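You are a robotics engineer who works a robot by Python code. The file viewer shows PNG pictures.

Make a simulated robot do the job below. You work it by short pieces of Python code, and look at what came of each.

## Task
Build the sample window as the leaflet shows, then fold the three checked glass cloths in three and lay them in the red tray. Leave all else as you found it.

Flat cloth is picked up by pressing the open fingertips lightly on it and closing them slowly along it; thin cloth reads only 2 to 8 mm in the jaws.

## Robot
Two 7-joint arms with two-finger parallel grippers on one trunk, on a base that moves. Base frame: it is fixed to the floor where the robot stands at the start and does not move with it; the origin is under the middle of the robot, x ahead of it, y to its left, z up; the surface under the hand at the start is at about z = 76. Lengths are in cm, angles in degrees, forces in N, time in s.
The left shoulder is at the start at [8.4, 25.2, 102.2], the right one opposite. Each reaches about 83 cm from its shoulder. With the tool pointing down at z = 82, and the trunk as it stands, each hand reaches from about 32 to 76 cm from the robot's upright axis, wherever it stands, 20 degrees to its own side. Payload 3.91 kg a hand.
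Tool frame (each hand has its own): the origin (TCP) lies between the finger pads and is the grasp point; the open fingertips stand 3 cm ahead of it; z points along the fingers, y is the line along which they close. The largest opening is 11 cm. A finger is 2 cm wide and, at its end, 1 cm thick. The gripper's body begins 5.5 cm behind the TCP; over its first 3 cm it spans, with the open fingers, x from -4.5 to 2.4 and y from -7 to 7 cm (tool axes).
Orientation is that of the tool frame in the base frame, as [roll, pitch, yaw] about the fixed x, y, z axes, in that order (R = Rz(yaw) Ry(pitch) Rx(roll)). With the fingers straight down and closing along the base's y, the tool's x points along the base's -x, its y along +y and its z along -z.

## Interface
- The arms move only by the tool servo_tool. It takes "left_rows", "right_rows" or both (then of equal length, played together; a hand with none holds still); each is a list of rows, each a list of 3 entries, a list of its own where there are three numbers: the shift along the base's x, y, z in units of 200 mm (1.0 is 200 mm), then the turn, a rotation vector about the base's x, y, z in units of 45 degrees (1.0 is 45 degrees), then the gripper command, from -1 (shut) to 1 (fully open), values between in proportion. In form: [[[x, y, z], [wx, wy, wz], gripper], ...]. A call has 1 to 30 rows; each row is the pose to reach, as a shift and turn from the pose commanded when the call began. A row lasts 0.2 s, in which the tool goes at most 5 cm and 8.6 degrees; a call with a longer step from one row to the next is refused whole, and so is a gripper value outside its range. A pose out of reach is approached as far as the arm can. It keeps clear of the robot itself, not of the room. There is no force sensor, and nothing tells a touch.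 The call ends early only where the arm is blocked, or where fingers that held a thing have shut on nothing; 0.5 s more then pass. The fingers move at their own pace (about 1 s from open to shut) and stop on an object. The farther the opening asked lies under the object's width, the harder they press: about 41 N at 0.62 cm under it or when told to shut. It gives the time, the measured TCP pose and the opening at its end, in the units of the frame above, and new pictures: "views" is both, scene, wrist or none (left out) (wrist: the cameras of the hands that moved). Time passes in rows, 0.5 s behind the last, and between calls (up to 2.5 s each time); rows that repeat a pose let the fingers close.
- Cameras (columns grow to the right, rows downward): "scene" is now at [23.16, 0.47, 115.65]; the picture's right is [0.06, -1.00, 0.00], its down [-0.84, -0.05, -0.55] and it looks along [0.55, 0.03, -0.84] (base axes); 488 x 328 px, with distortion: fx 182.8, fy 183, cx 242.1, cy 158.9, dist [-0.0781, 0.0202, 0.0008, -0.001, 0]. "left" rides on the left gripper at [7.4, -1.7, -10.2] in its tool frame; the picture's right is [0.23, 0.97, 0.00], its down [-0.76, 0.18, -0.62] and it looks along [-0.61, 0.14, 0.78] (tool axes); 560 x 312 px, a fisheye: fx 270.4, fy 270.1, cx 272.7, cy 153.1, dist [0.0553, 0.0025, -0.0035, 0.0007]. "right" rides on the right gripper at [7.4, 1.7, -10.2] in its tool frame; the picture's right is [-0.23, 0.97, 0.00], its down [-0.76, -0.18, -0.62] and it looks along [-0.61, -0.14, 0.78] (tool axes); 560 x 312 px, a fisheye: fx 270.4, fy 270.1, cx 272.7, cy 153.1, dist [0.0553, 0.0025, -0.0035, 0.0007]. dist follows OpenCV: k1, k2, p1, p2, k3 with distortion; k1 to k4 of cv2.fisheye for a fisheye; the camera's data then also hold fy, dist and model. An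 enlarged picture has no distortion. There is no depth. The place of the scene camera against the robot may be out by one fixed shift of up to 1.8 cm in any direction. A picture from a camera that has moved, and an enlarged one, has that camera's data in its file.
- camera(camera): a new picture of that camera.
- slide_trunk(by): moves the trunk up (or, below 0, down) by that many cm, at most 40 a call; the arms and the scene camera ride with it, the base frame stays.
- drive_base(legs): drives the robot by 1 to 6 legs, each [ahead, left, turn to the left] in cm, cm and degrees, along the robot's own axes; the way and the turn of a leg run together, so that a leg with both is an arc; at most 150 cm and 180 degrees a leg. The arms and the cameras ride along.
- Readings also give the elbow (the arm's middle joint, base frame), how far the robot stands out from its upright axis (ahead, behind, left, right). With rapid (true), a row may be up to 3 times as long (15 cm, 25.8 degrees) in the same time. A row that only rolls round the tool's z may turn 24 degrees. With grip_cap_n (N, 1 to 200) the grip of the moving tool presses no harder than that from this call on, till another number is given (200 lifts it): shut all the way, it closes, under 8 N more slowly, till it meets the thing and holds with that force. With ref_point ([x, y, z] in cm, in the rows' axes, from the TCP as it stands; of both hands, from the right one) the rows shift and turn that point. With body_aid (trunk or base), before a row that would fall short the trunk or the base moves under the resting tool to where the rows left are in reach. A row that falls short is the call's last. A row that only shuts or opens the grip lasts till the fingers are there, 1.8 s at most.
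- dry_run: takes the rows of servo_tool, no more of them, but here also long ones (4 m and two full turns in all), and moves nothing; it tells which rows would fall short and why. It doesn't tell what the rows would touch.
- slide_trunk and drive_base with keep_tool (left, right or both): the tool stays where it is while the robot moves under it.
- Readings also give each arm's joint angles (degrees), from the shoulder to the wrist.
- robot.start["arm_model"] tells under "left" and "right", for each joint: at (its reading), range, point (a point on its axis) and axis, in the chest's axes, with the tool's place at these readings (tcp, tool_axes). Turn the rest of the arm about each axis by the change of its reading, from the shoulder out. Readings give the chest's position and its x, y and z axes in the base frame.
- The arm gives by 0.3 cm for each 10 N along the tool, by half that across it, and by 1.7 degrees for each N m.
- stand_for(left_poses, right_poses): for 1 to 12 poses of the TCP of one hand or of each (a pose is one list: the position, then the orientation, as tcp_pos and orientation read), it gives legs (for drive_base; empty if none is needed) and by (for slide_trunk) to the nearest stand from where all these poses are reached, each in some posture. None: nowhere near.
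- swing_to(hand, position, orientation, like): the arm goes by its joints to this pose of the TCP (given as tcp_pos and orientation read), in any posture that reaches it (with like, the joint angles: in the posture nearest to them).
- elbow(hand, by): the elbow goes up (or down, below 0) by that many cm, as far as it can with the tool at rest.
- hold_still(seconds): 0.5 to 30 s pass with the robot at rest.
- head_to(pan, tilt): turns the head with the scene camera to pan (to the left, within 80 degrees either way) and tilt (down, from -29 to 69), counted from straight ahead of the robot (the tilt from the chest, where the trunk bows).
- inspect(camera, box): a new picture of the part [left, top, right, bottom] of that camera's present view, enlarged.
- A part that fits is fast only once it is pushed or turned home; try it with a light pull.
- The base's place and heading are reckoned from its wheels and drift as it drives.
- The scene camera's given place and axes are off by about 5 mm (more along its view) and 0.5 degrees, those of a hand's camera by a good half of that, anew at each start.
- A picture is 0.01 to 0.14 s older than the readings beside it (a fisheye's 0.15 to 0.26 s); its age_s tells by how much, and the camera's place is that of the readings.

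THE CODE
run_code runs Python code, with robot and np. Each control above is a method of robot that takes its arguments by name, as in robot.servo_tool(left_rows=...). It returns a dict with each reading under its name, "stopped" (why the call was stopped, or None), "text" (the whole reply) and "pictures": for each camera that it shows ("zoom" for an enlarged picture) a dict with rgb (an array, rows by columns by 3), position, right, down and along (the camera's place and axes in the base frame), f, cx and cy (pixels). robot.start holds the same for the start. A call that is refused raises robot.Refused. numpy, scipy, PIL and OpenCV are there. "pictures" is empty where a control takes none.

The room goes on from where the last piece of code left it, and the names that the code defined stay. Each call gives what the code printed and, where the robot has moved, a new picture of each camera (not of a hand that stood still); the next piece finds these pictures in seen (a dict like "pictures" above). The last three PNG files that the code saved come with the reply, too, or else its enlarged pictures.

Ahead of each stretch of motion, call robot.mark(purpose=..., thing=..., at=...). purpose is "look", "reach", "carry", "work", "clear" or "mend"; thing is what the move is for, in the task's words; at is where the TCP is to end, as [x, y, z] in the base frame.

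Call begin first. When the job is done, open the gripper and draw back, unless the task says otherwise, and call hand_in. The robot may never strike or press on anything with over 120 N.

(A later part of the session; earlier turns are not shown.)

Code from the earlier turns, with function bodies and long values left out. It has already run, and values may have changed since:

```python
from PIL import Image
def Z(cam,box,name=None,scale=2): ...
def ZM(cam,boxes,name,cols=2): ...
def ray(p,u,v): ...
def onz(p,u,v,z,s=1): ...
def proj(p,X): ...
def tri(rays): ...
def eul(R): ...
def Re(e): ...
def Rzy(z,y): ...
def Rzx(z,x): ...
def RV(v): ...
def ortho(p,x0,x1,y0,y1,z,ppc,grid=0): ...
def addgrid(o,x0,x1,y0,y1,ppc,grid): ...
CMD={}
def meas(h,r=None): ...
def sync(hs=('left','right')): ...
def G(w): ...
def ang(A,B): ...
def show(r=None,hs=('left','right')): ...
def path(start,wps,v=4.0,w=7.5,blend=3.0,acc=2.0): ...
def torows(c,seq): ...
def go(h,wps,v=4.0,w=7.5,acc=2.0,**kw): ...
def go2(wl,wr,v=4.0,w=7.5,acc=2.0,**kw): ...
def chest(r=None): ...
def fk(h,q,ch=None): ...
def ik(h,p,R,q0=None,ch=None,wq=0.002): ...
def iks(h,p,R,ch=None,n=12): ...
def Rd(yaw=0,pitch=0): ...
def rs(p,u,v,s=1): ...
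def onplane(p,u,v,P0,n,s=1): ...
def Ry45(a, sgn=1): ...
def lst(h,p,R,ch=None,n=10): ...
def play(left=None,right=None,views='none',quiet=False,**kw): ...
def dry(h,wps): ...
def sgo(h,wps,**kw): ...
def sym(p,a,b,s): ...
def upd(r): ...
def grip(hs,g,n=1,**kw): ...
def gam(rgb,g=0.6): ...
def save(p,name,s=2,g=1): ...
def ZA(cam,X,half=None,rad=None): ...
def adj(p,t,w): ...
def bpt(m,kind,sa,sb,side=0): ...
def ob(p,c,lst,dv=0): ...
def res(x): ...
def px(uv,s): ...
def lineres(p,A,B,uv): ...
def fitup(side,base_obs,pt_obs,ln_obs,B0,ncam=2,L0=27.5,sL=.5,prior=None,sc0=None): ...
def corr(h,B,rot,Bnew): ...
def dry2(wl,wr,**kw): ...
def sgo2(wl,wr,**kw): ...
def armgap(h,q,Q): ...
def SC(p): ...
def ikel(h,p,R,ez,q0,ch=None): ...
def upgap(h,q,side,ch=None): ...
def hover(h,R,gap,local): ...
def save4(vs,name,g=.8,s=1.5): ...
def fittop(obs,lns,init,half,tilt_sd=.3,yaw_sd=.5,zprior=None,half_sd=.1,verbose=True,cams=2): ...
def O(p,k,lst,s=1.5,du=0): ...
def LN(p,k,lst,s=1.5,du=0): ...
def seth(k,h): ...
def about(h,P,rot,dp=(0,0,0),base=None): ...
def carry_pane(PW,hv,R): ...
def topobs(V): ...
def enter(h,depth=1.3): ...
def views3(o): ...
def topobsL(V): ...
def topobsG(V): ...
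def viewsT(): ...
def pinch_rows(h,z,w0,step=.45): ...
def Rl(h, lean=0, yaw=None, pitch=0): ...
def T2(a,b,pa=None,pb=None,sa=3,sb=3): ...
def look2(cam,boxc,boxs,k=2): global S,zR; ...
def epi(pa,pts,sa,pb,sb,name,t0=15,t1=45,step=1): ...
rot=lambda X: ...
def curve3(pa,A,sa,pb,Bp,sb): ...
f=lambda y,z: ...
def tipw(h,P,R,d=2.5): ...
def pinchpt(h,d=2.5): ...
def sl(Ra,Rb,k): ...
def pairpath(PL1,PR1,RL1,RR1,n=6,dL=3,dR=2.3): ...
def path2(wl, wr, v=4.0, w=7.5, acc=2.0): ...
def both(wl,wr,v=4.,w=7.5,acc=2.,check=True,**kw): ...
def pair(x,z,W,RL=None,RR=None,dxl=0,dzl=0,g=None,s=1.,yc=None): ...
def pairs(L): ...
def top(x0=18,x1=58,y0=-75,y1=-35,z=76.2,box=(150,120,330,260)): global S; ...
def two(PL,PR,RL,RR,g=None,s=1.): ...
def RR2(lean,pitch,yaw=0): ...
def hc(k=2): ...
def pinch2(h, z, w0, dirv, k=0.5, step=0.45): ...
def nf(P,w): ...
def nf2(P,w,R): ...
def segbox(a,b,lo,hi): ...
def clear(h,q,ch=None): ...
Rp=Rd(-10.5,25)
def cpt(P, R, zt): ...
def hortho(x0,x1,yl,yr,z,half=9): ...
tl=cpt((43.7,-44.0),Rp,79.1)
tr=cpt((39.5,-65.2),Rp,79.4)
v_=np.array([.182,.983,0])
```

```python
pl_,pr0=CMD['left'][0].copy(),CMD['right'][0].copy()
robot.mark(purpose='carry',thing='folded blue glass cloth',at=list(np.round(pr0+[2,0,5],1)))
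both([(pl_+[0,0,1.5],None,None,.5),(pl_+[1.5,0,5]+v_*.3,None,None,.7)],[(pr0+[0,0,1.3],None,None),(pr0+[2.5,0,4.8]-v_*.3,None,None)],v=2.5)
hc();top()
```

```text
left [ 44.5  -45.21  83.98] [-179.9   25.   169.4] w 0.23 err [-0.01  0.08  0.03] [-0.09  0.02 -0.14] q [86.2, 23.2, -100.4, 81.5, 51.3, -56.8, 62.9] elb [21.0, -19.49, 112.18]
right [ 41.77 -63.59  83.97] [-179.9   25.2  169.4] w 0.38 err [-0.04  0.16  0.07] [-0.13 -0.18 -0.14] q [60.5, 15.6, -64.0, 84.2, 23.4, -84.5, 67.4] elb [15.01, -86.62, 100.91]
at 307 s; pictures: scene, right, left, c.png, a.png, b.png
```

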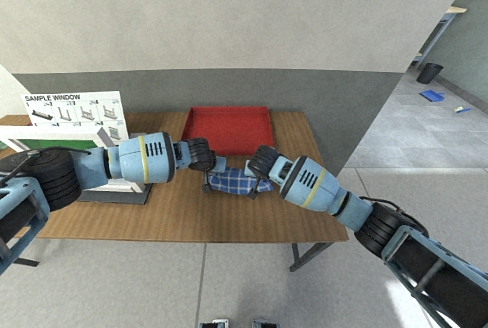

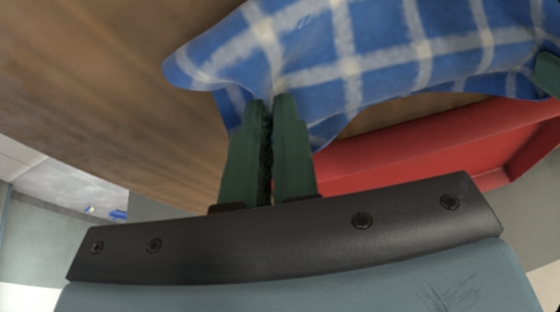

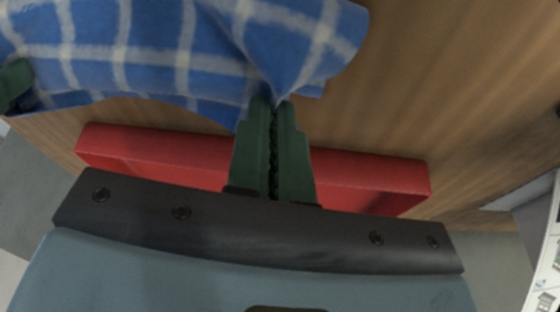

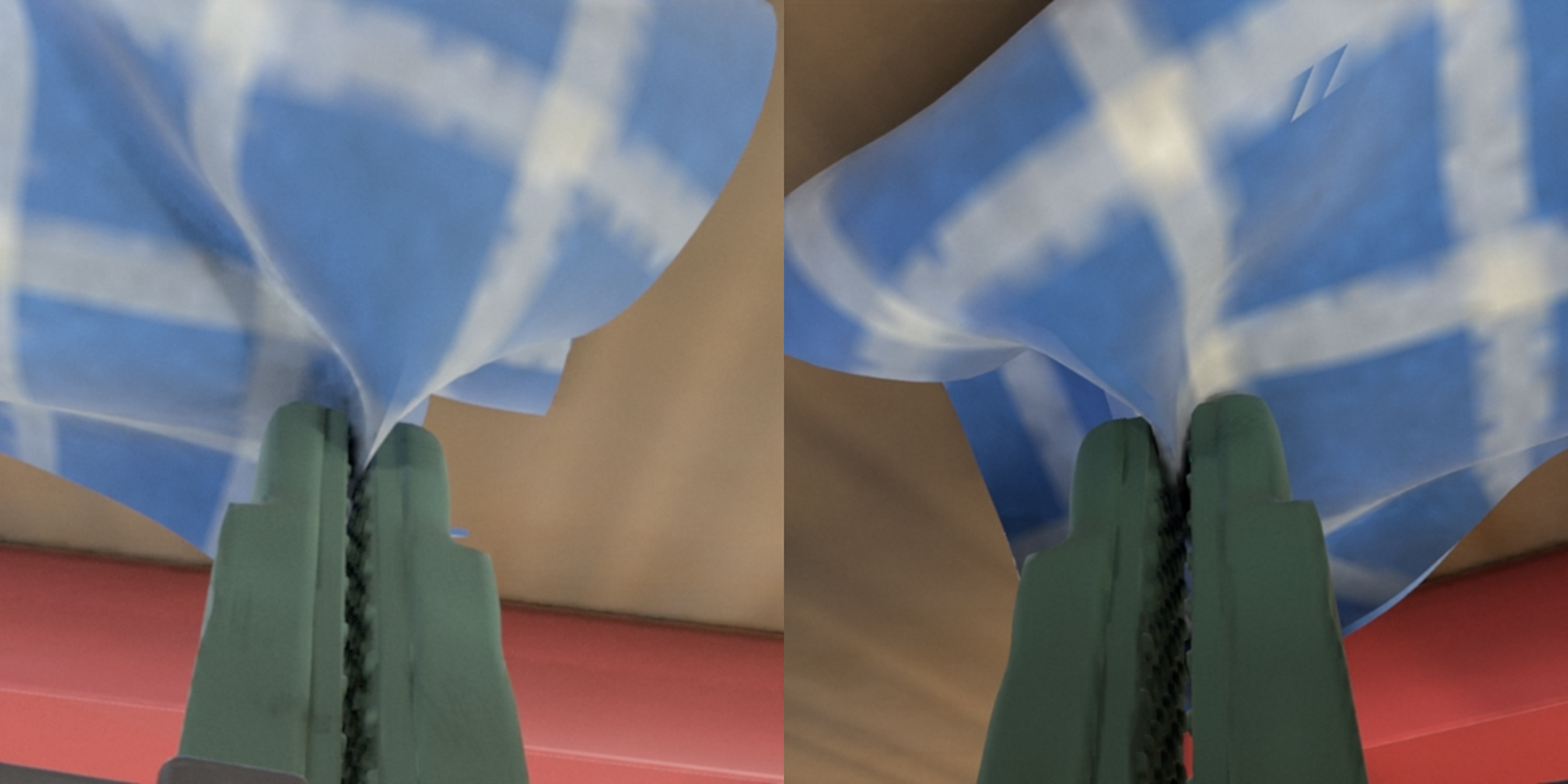

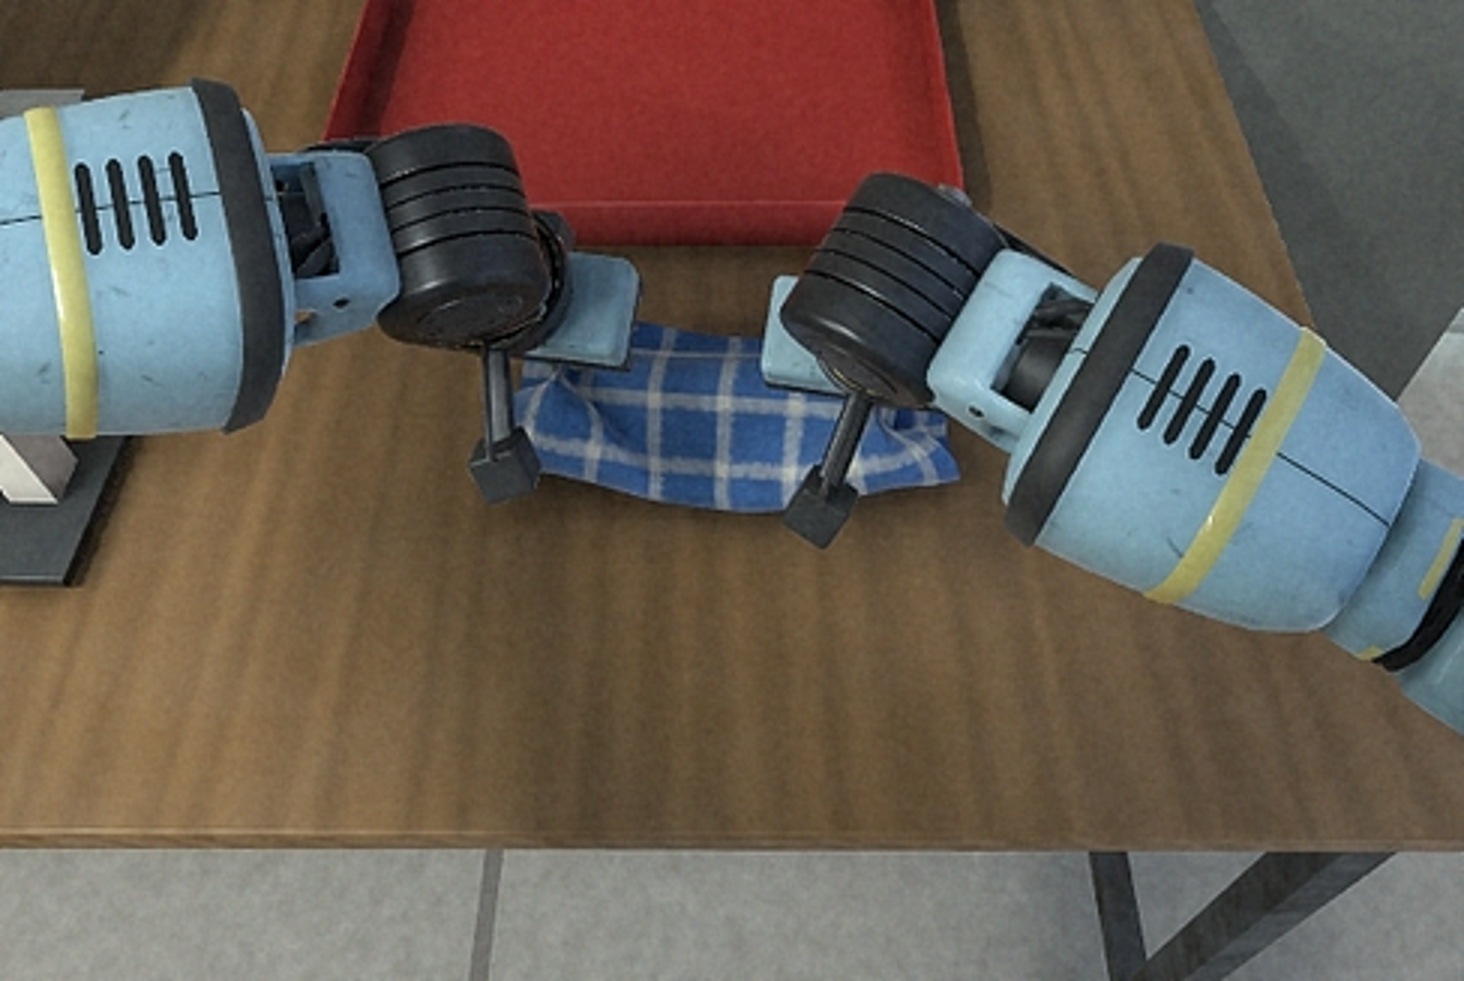

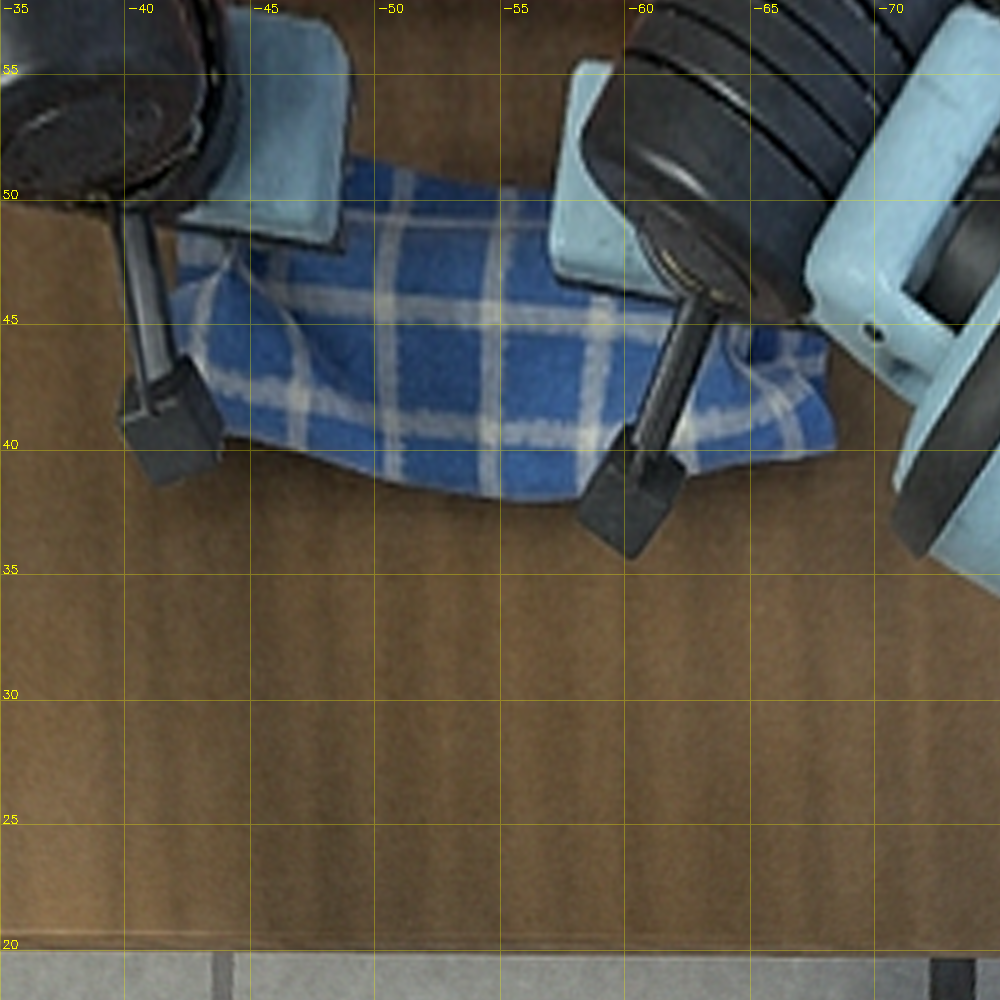

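```python
a,b=hc()
print(onz(a,547,412,76.6,1.4),onz(a,570,342,76.6,1.4),onz(b,945-784,385,76.4,1.4),onz(b,1020-784,570,76.4,1.4))
pl=robot.camera(camera='left')['pictures']['left'];pr_=robot.camera(camera='right')['pictures']['right']
Image.fromarray(np.vstack([gam(pl['rgb'],.7),pr_['rgb']])).resize((1400,1560),Image.BICUBIC).save('a.png')
```

```text
[ 49.88 -42.    76.6 ] [ 47.89 -41.95  76.6 ] [ 44.7  -69.09  76.4 ] [ 51.48 -71.45  76.4 ]
at 307 s; pictures: c.png, a.png
```

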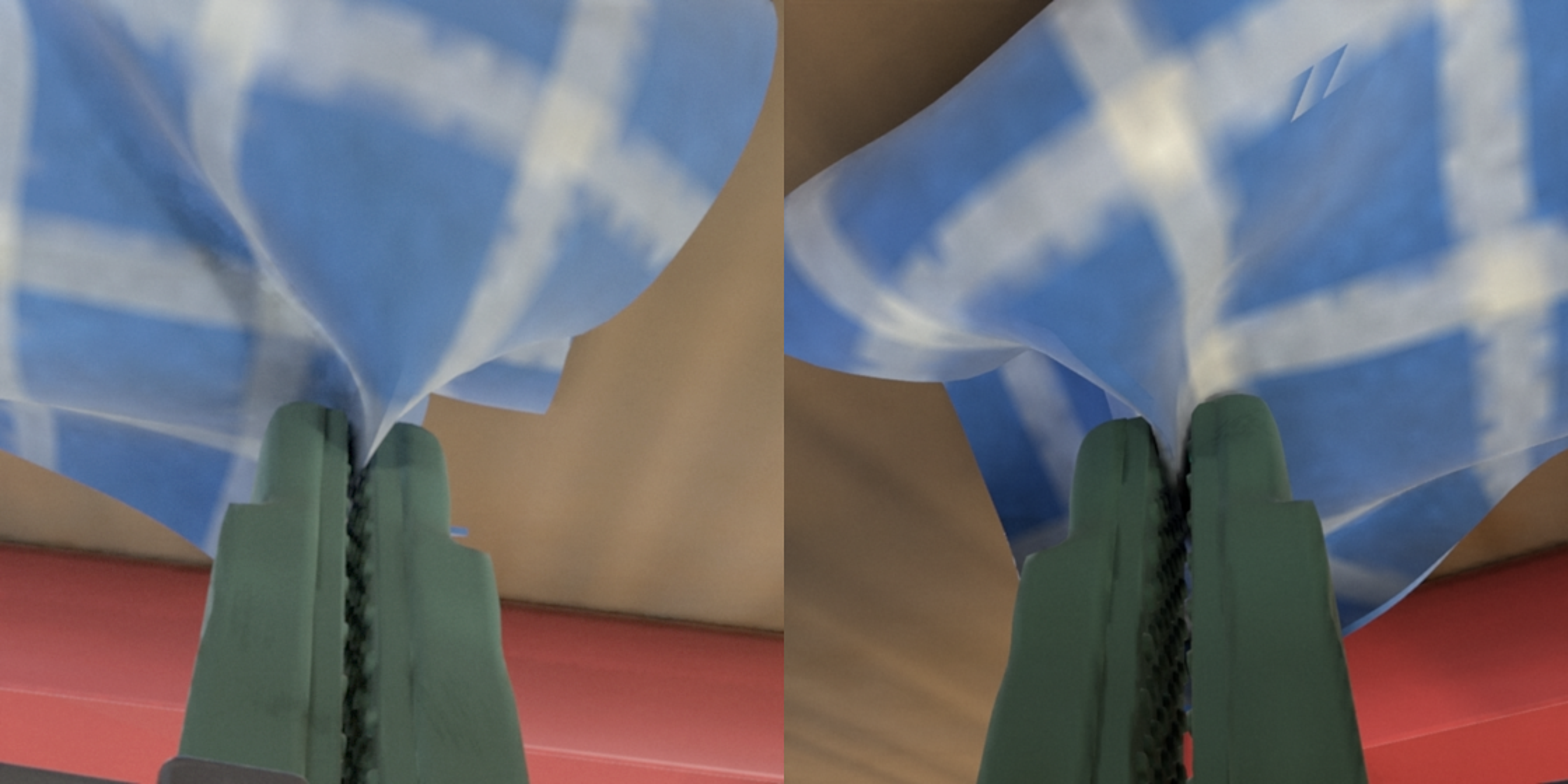

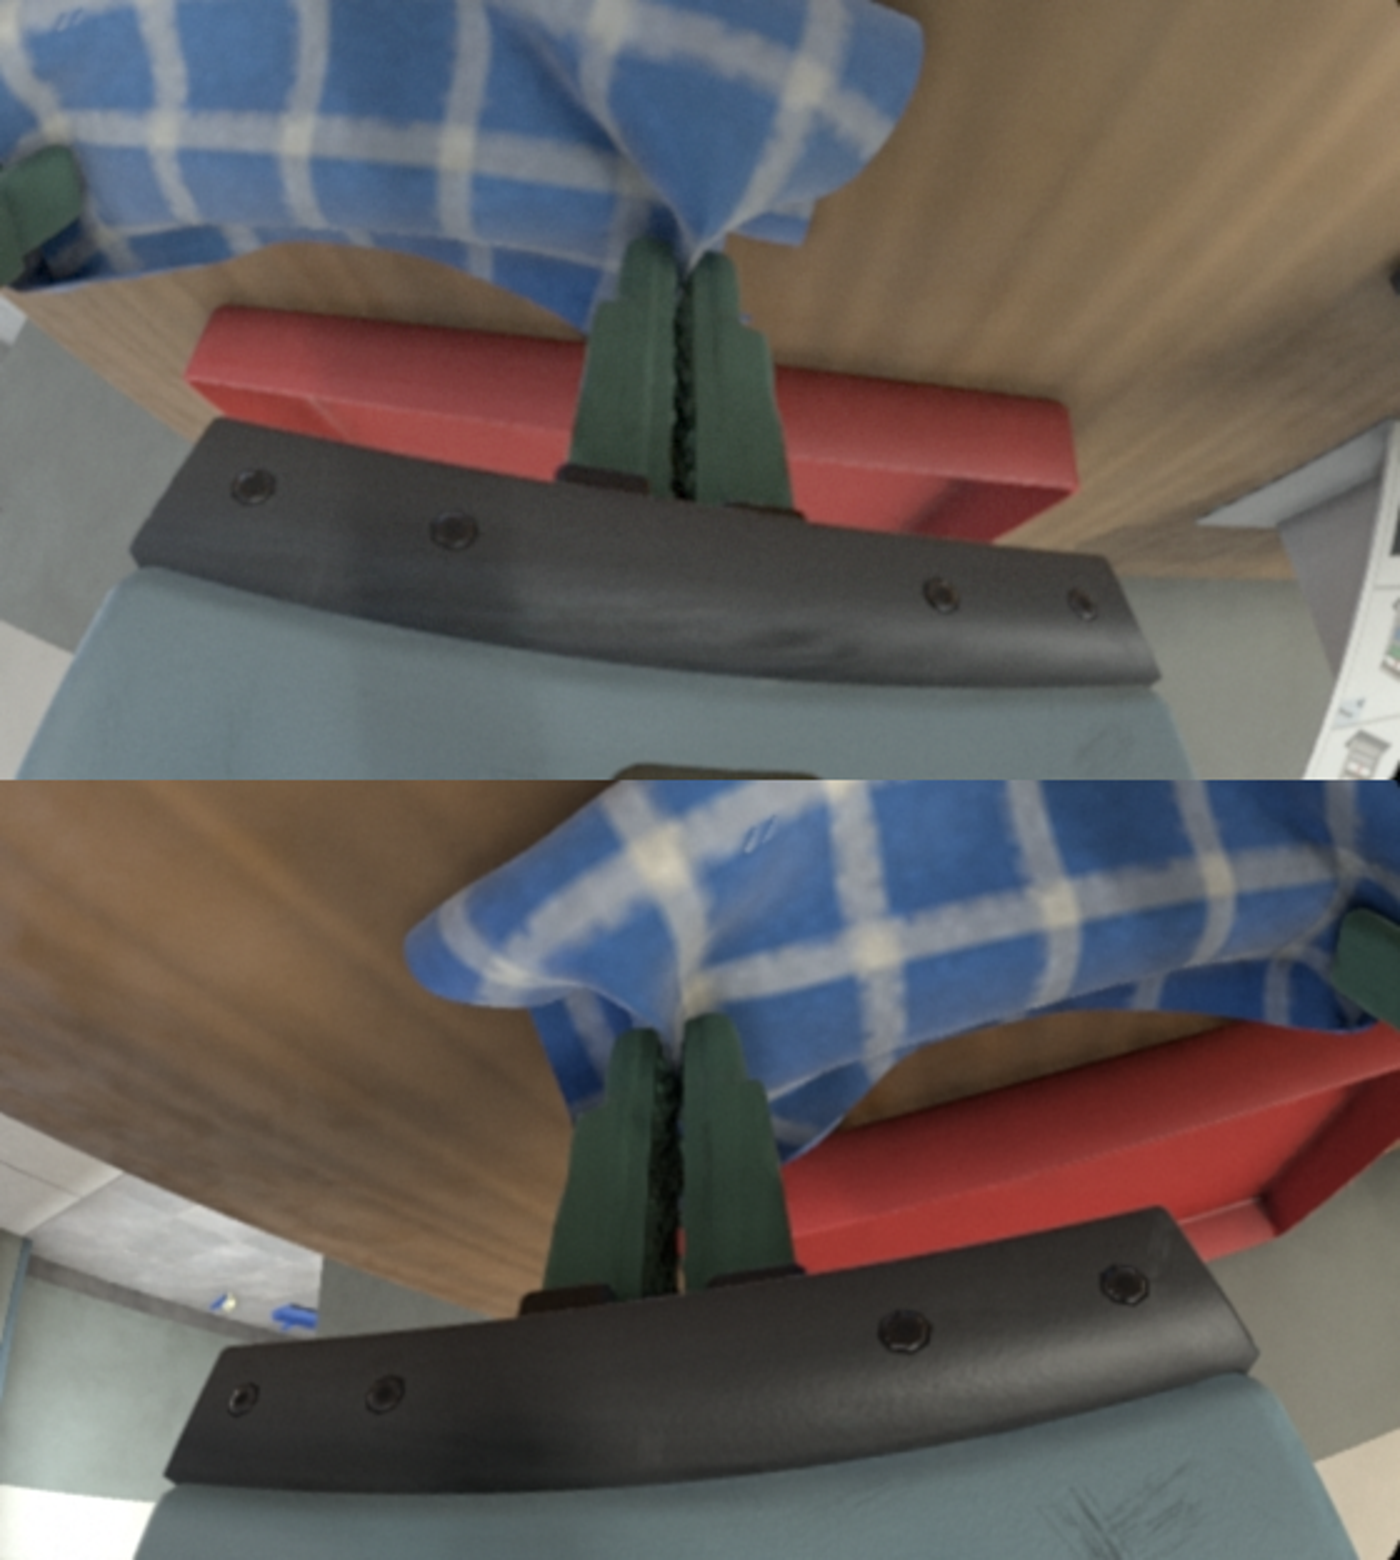

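```python
robot.mark(purpose='mend',thing='folded blue glass cloth',at=list(np.round(pr0,1)))
def spread(h,z,w1,dirv,k=0.5,step=.6):
    p=CMD[h][0].copy();p[2]=z;R=CMD[h][1];d=np.array(dirv,float)
    ws=list(np.arange(1.3,w1,step))+[w1]
    return [(p+d*k*(w-.4),R,G(w)) for w in ws]
both([(pl_+[0,0,1.8],None,None,.7),(pl_+[0,0,.25],None,None,.5)],[(pr0+[0,0,1.6],None,None),(pr0+[0,0,.25],None,None)],v=2.5)
play(left=spread('left',79.15,4.4,v_,.47),right=spread('right',79.35,4.4,-v_,.47))
hc();
```

```text
left [ 42.98 -45.48  79.22] [180.   25.1 169.3] w 0.23 err [0.03 0.1  0.02] [-0.02 -0.1  -0.2 ] q [81.7, 21.5, -102.5, 78.5, 46.6, -53.1, 65.8] elb [20.22, -20.39, 109.7]
right [ 39.39 -63.36  79.53] [-179.9   25.3  169.4] w 0.38 err [0.02 0.1  0.18] [-0.14 -0.28 -0.14] q [56.6, 16.0, -67.2, 83.6, 20.1, -80.5, 70.7] elb [13.31, -86.7, 99.2]
left [ 43.29 -43.65  79.26] [-179.9   25.2  169.4] w 4.33 err [-0.01  0.08  0.11] [-0.13 -0.18 -0.14] q [81.7, 23.9, -102.1, 79.3, 46.7, -52.1, 64.5] elb [19.89, -19.1, 109.9]
right [ 39.03 -65.18  79.44] [179.8  25.  169.4] w 4.33 err [0.   0.12 0.09] [ 0.18 -0.03 -0.02] q [55.6, 18.9, -66.3, 86.1, 20.9, -80.0, 69.8] elb [12.7, -88.41, 99.1]
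at 311 s; pictures: scene, right, left, c.png
```

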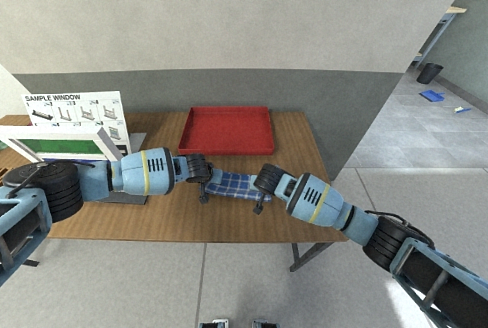

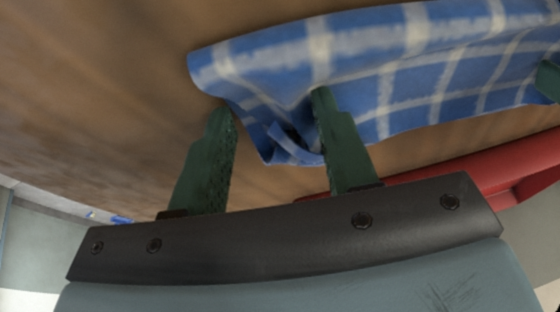

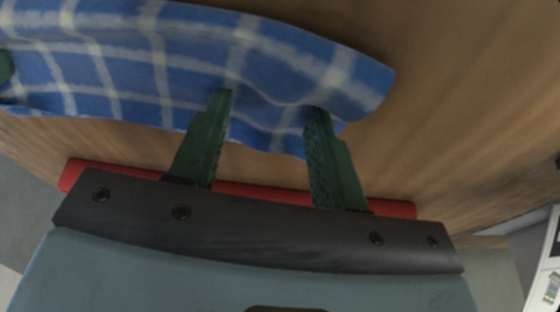

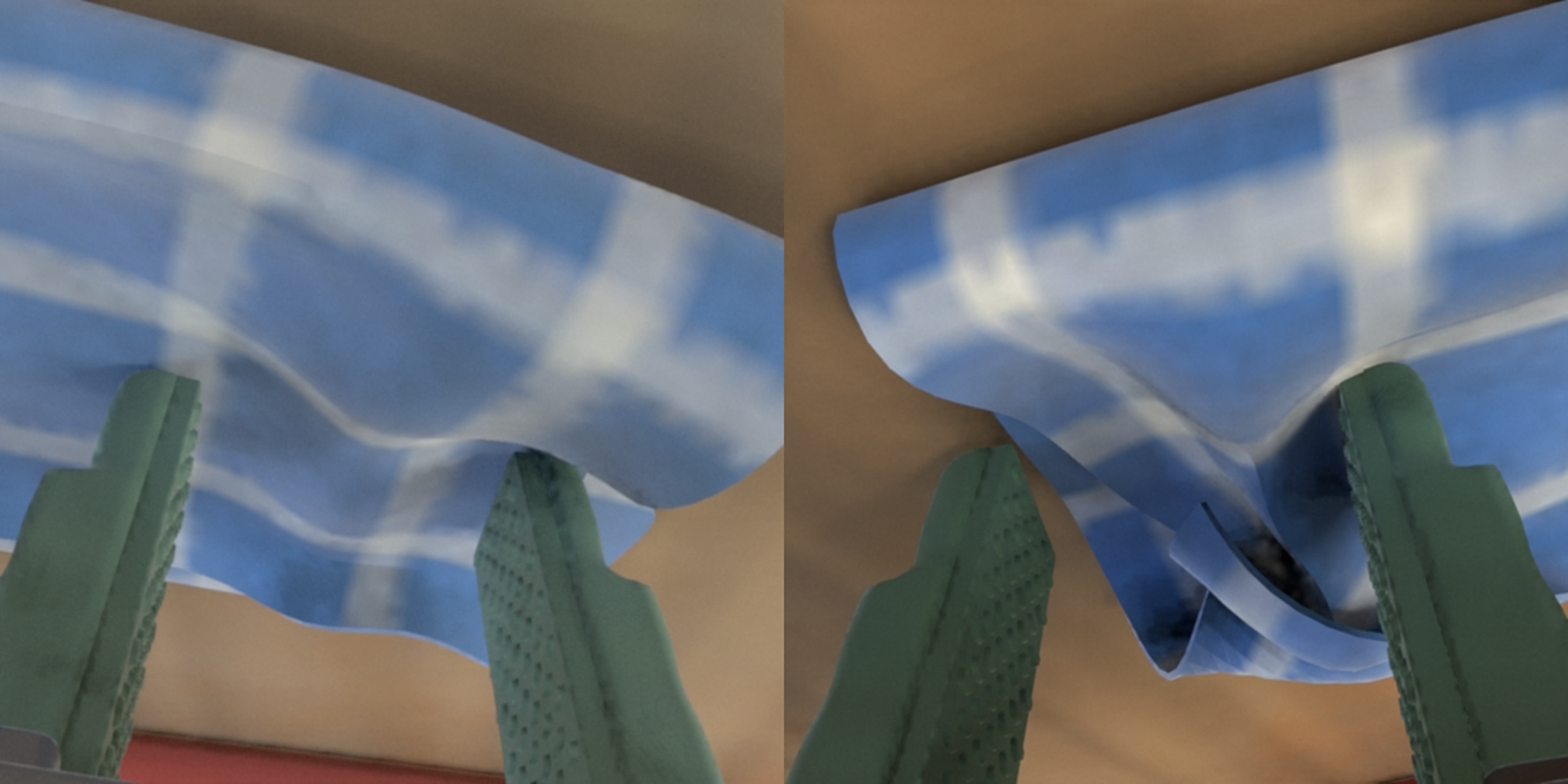

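```python
Rq=Rd(-10.5,3)
robot.mark(purpose='mend',thing='folded blue glass cloth',at=[39.5,-68,87])
pl_,pr0=CMD['left'][0].copy(),CMD['right'][0].copy()
both([(pl_+[0,0,2.5],None,None,.7),((44.5,-41.5,87),Rq,G(4.6))],[(pr0+[0,0,2.5],None,None),((40,-68,87),Rq,G(4.6))],v=2.5)
top(28,56,-73,-36);
pl=robot.camera(camera='left')['pictures']['left'];pr_=robot.camera(camera='right')['pictures']['right']
Image.fromarray(np.vstack([gam(pl['rgb'],.7),pr_['rgb']])).resize((1400,1560),Image.BICUBIC).save('c.png')
```

```text
left [ 44.46 -41.37  87.  ] [-179.8    2.9  169.6] w 4.64 err [-0.04  0.13  0.  ] [-0.18  0.13  0.09] q [91.0, 21.1, -97.1, 68.3, 80.3, -71.8, 39.6] elb [22.1, -20.7, 114.81]
right [ 40.03 -67.91  87.07] [-179.8    3.1  169.3] w 4.6 err [0.03 0.09 0.07] [-0.21 -0.06 -0.21] q [65.1, 18.9, -56.8, 80.9, 47.1, -97.0, 57.6] elb [16.49, -88.59, 103.39]
at 313 s; pictures: scene, right, left, a.png, b.png, c.png
```

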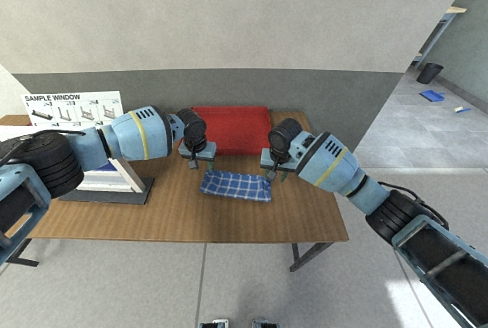

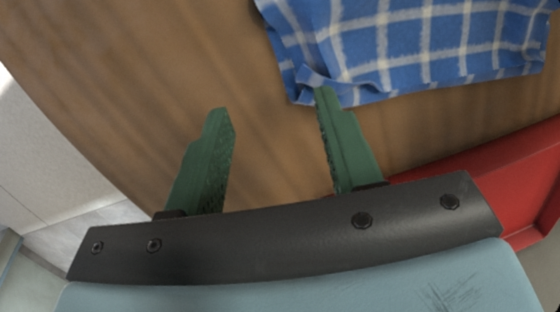

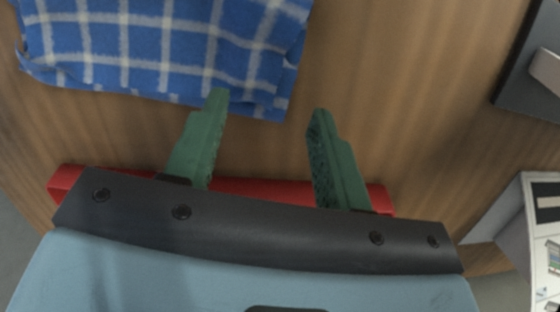

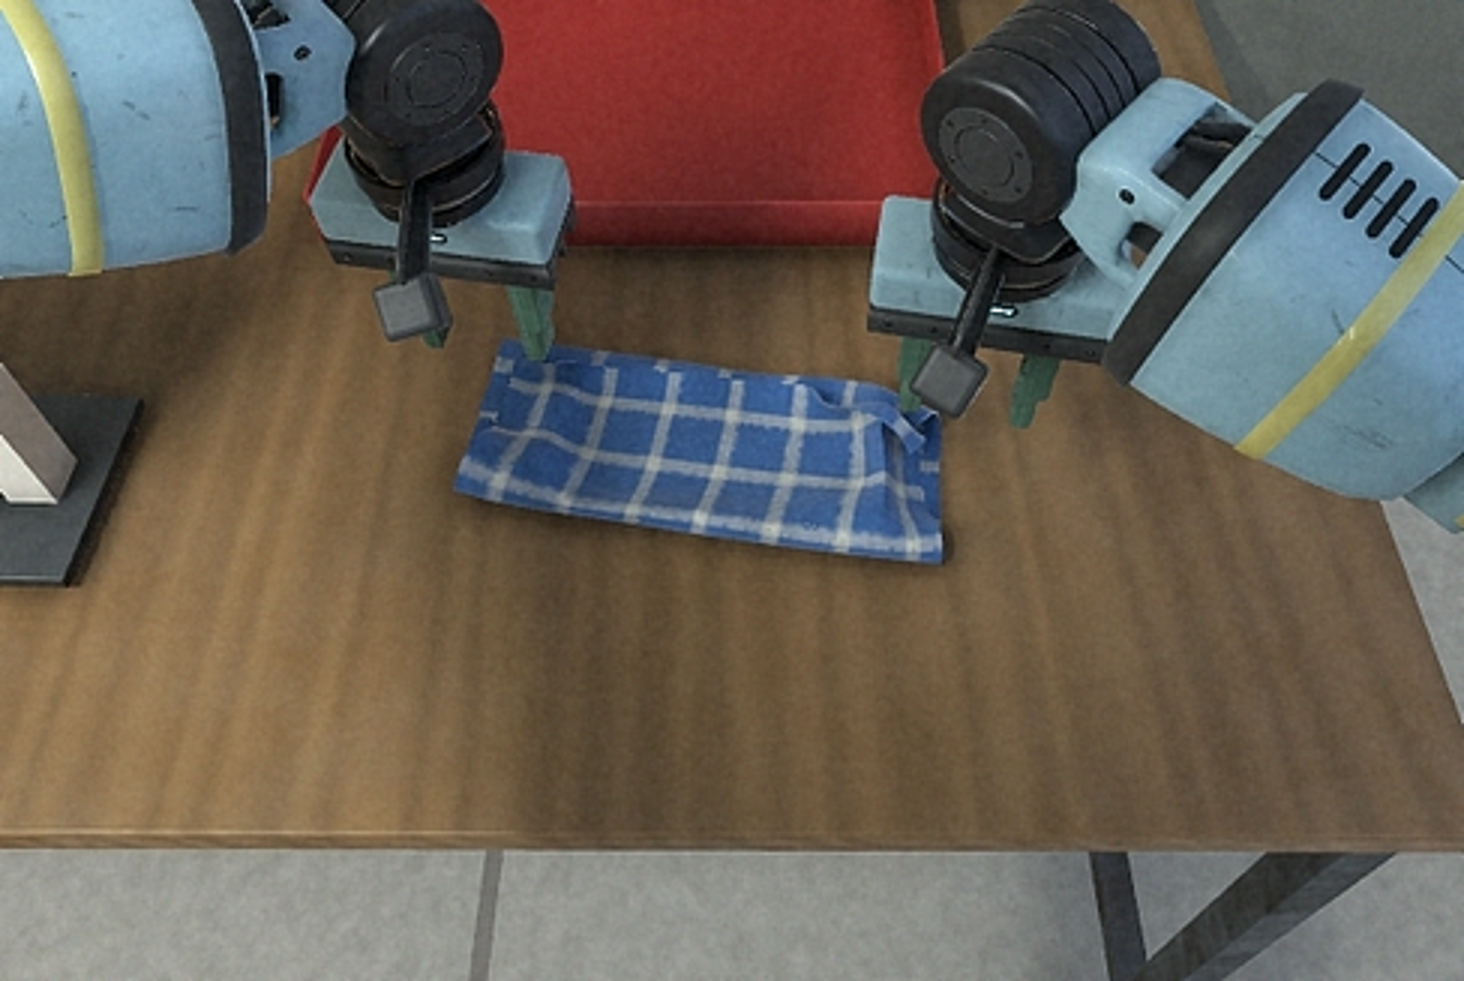

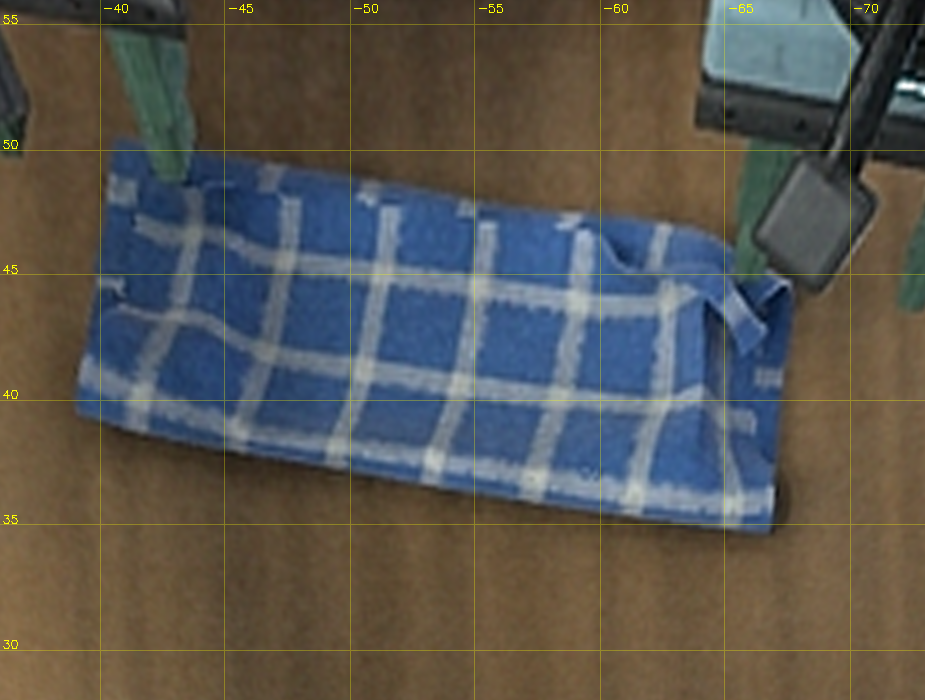

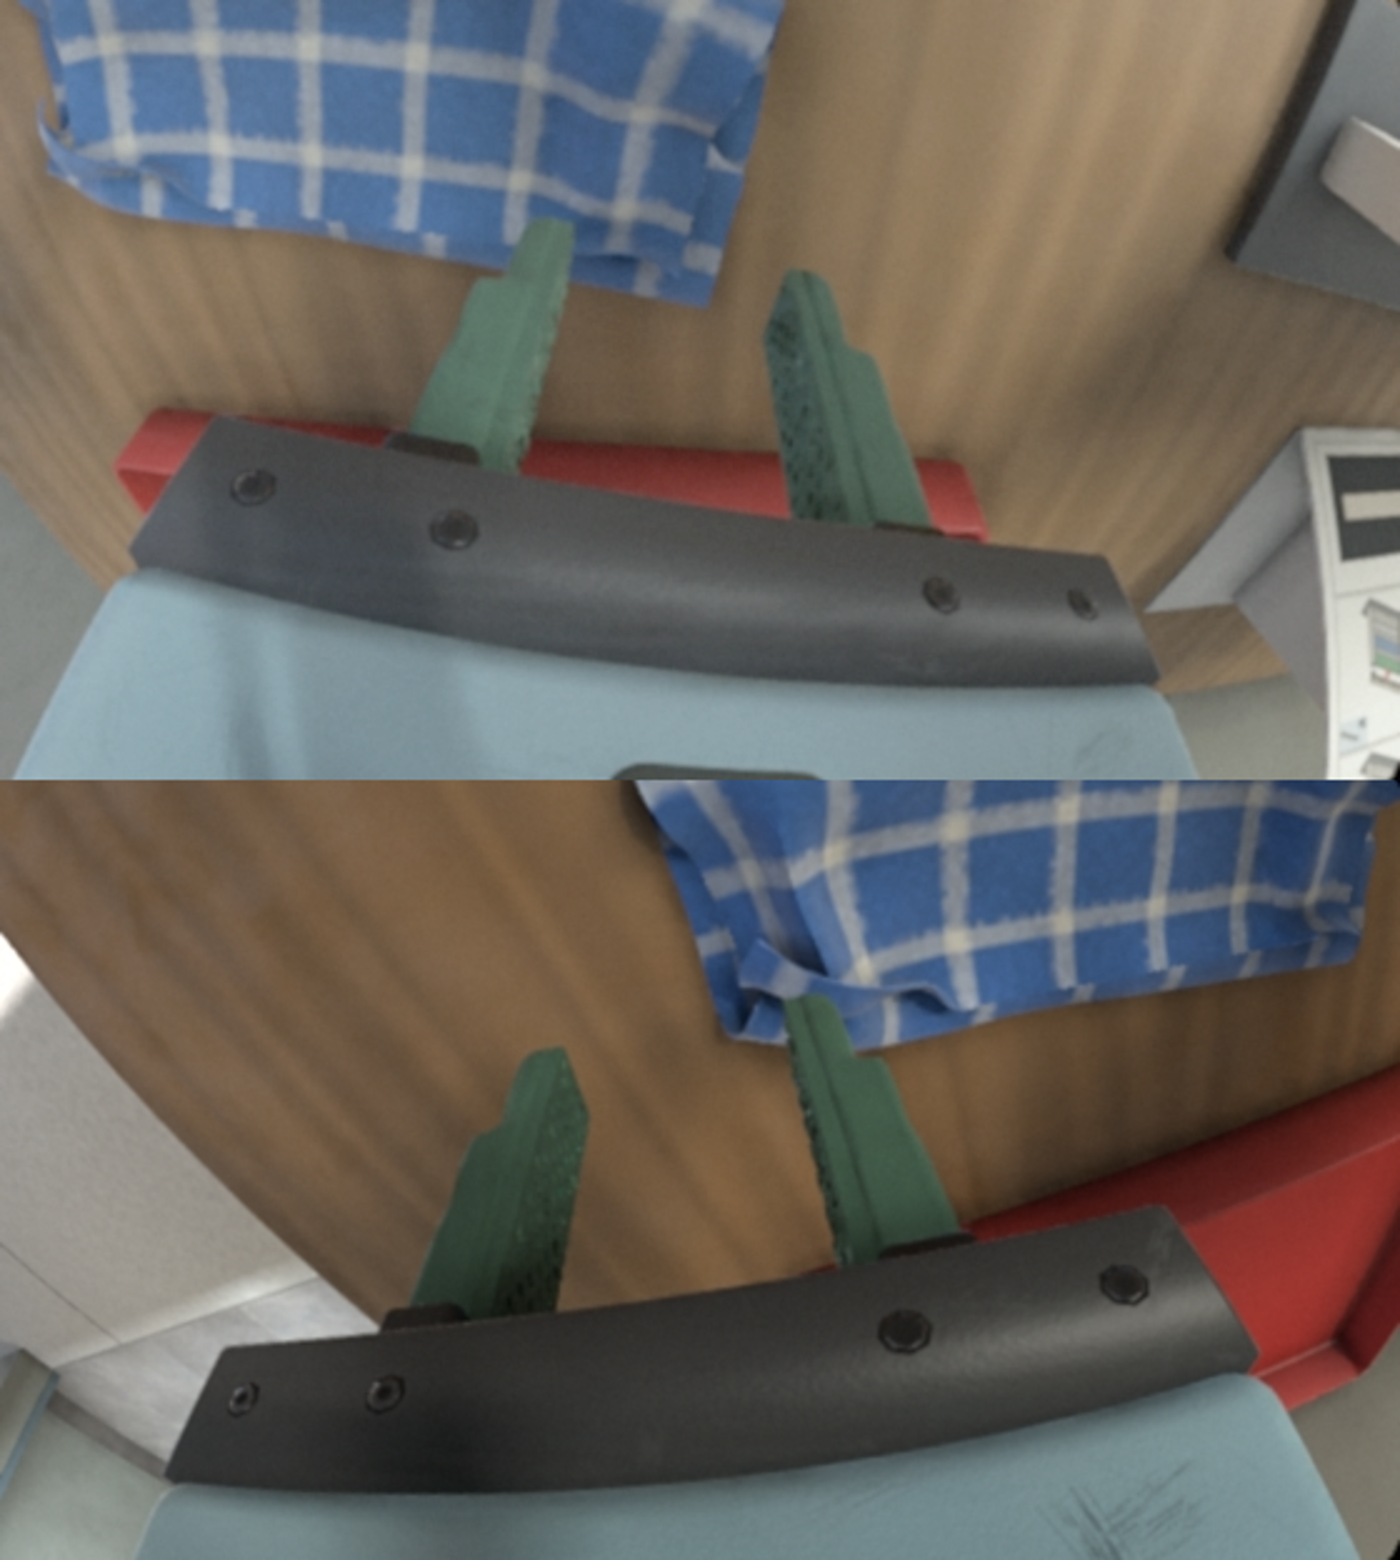

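```python
hortho(32,54,-42,-66,76.5)
```

```text
at 313 s; pictures: b.png
```

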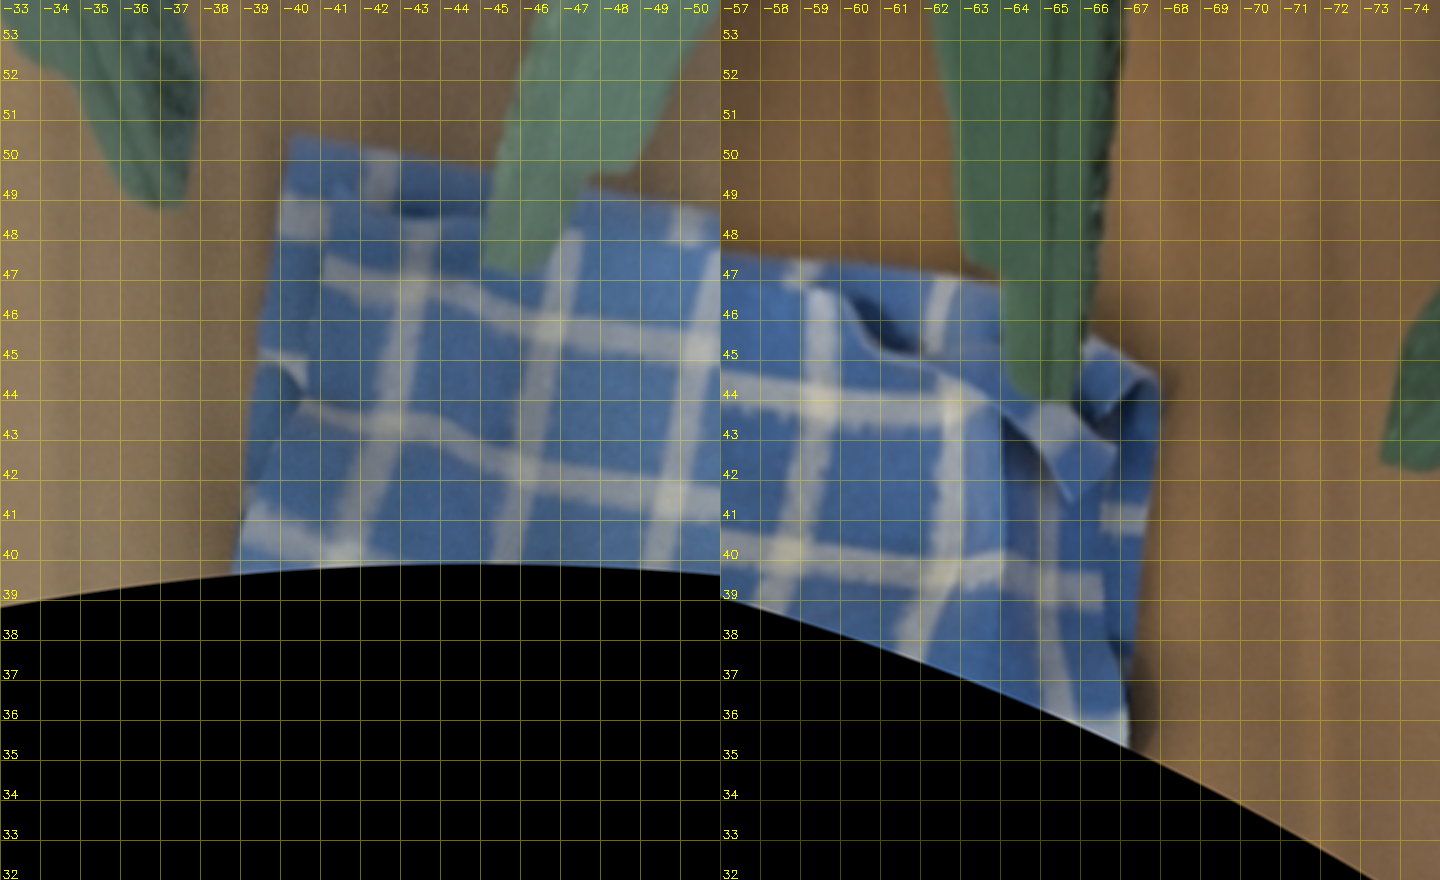

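```python
RLq=RV([0,0,-10])@RV([-3.5,0,0])@Rd(0,2);RRq=RV([0,0,-10])@RV([3.5,0,0])@Rd(0,2)
def over(P,R,zt): o=3.2*R[:,2];return np.array([P[0]-o[0],P[1]-o[1],zt])
tl=over((44.7,-41.4),RLq,78.65);tr=over((40.1,-65.55),RRq,78.9)
robot.mark(purpose='reach',thing='folded blue glass cloth',at=list(np.round(tr,1)))
both([(tl+[0,0,2.5],RLq,None),(tl,RLq,None,.4)],[(tr+[0,0,2.5],RRq,None),(tr,RRq,None)],v=2.5)
hc();
```

```text
left [ 44.6  -41.12  78.97] [-176.8    2.   170.2] w 4.64 err [-0.02  0.07  0.32] [ 0.3  -0.06  0.09] q [82.8, 16.2, -97.0, 54.1, 81.7, -64.0, 30.9] elb [21.32, -23.51, 110.19]
right [ 39.97 -65.61  79.09] [176.5   2.1 169.6] w 4.6 err [0.01 0.11 0.19] [-0.02 -0.1  -0.28] q [60.1, 14.1, -57.8, 69.3, 44.3, -84.7, 52.9] elb [15.2, -85.9, 100.9]
at 314 s; pictures: scene, right, left, c.png
```

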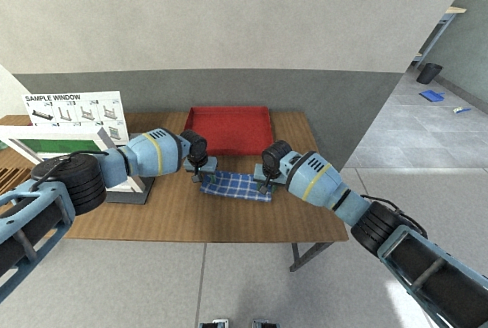

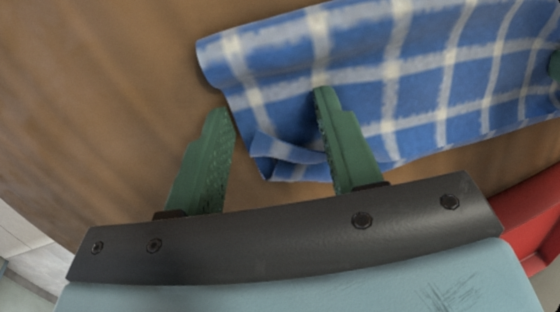

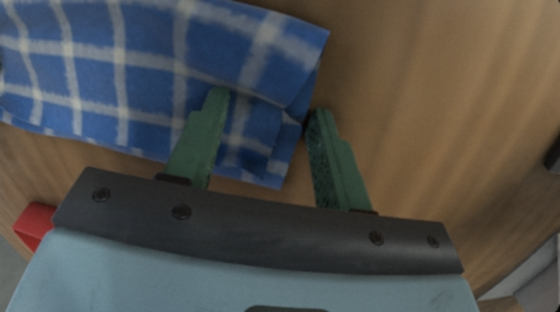

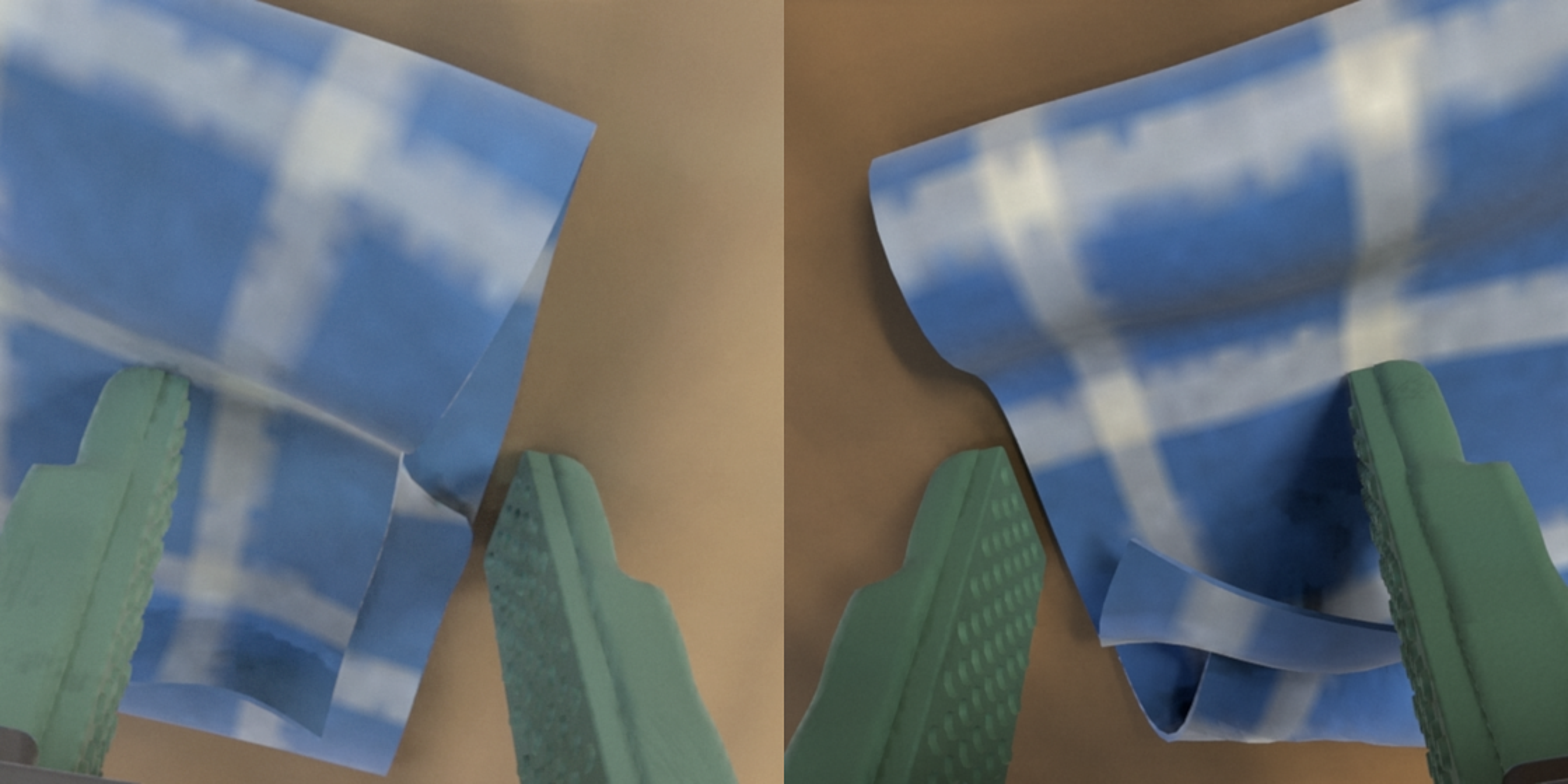

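```python
v_=np.array([.174,.985,0])
play(left=pinch2('left',78.6,4.6,-v_,.48),right=pinch2('right',78.8,4.6,v_,.48))
hc();
```

```text
left [ 44.38 -43.03  78.98] [-176.8    2.3  170.1] w 0.57 err [0.11 0.14 0.38] [ 0.25 -0.35 -0.01] q [82.7, 14.3, -96.8, 54.1, 80.6, -64.0, 33.0] elb [21.4, -24.5, 109.99]
right [ 40.33 -63.71  79.19] [176.4   1.9 169.8] w 0.61 err [0.02 0.03 0.39] [ 0.11  0.08 -0.07] q [61.2, 11.1, -58.1, 66.2, 43.9, -84.5, 53.0] elb [15.8, -84.1, 101.08]
at 317 s; pictures: scene, right, left, c.png
```

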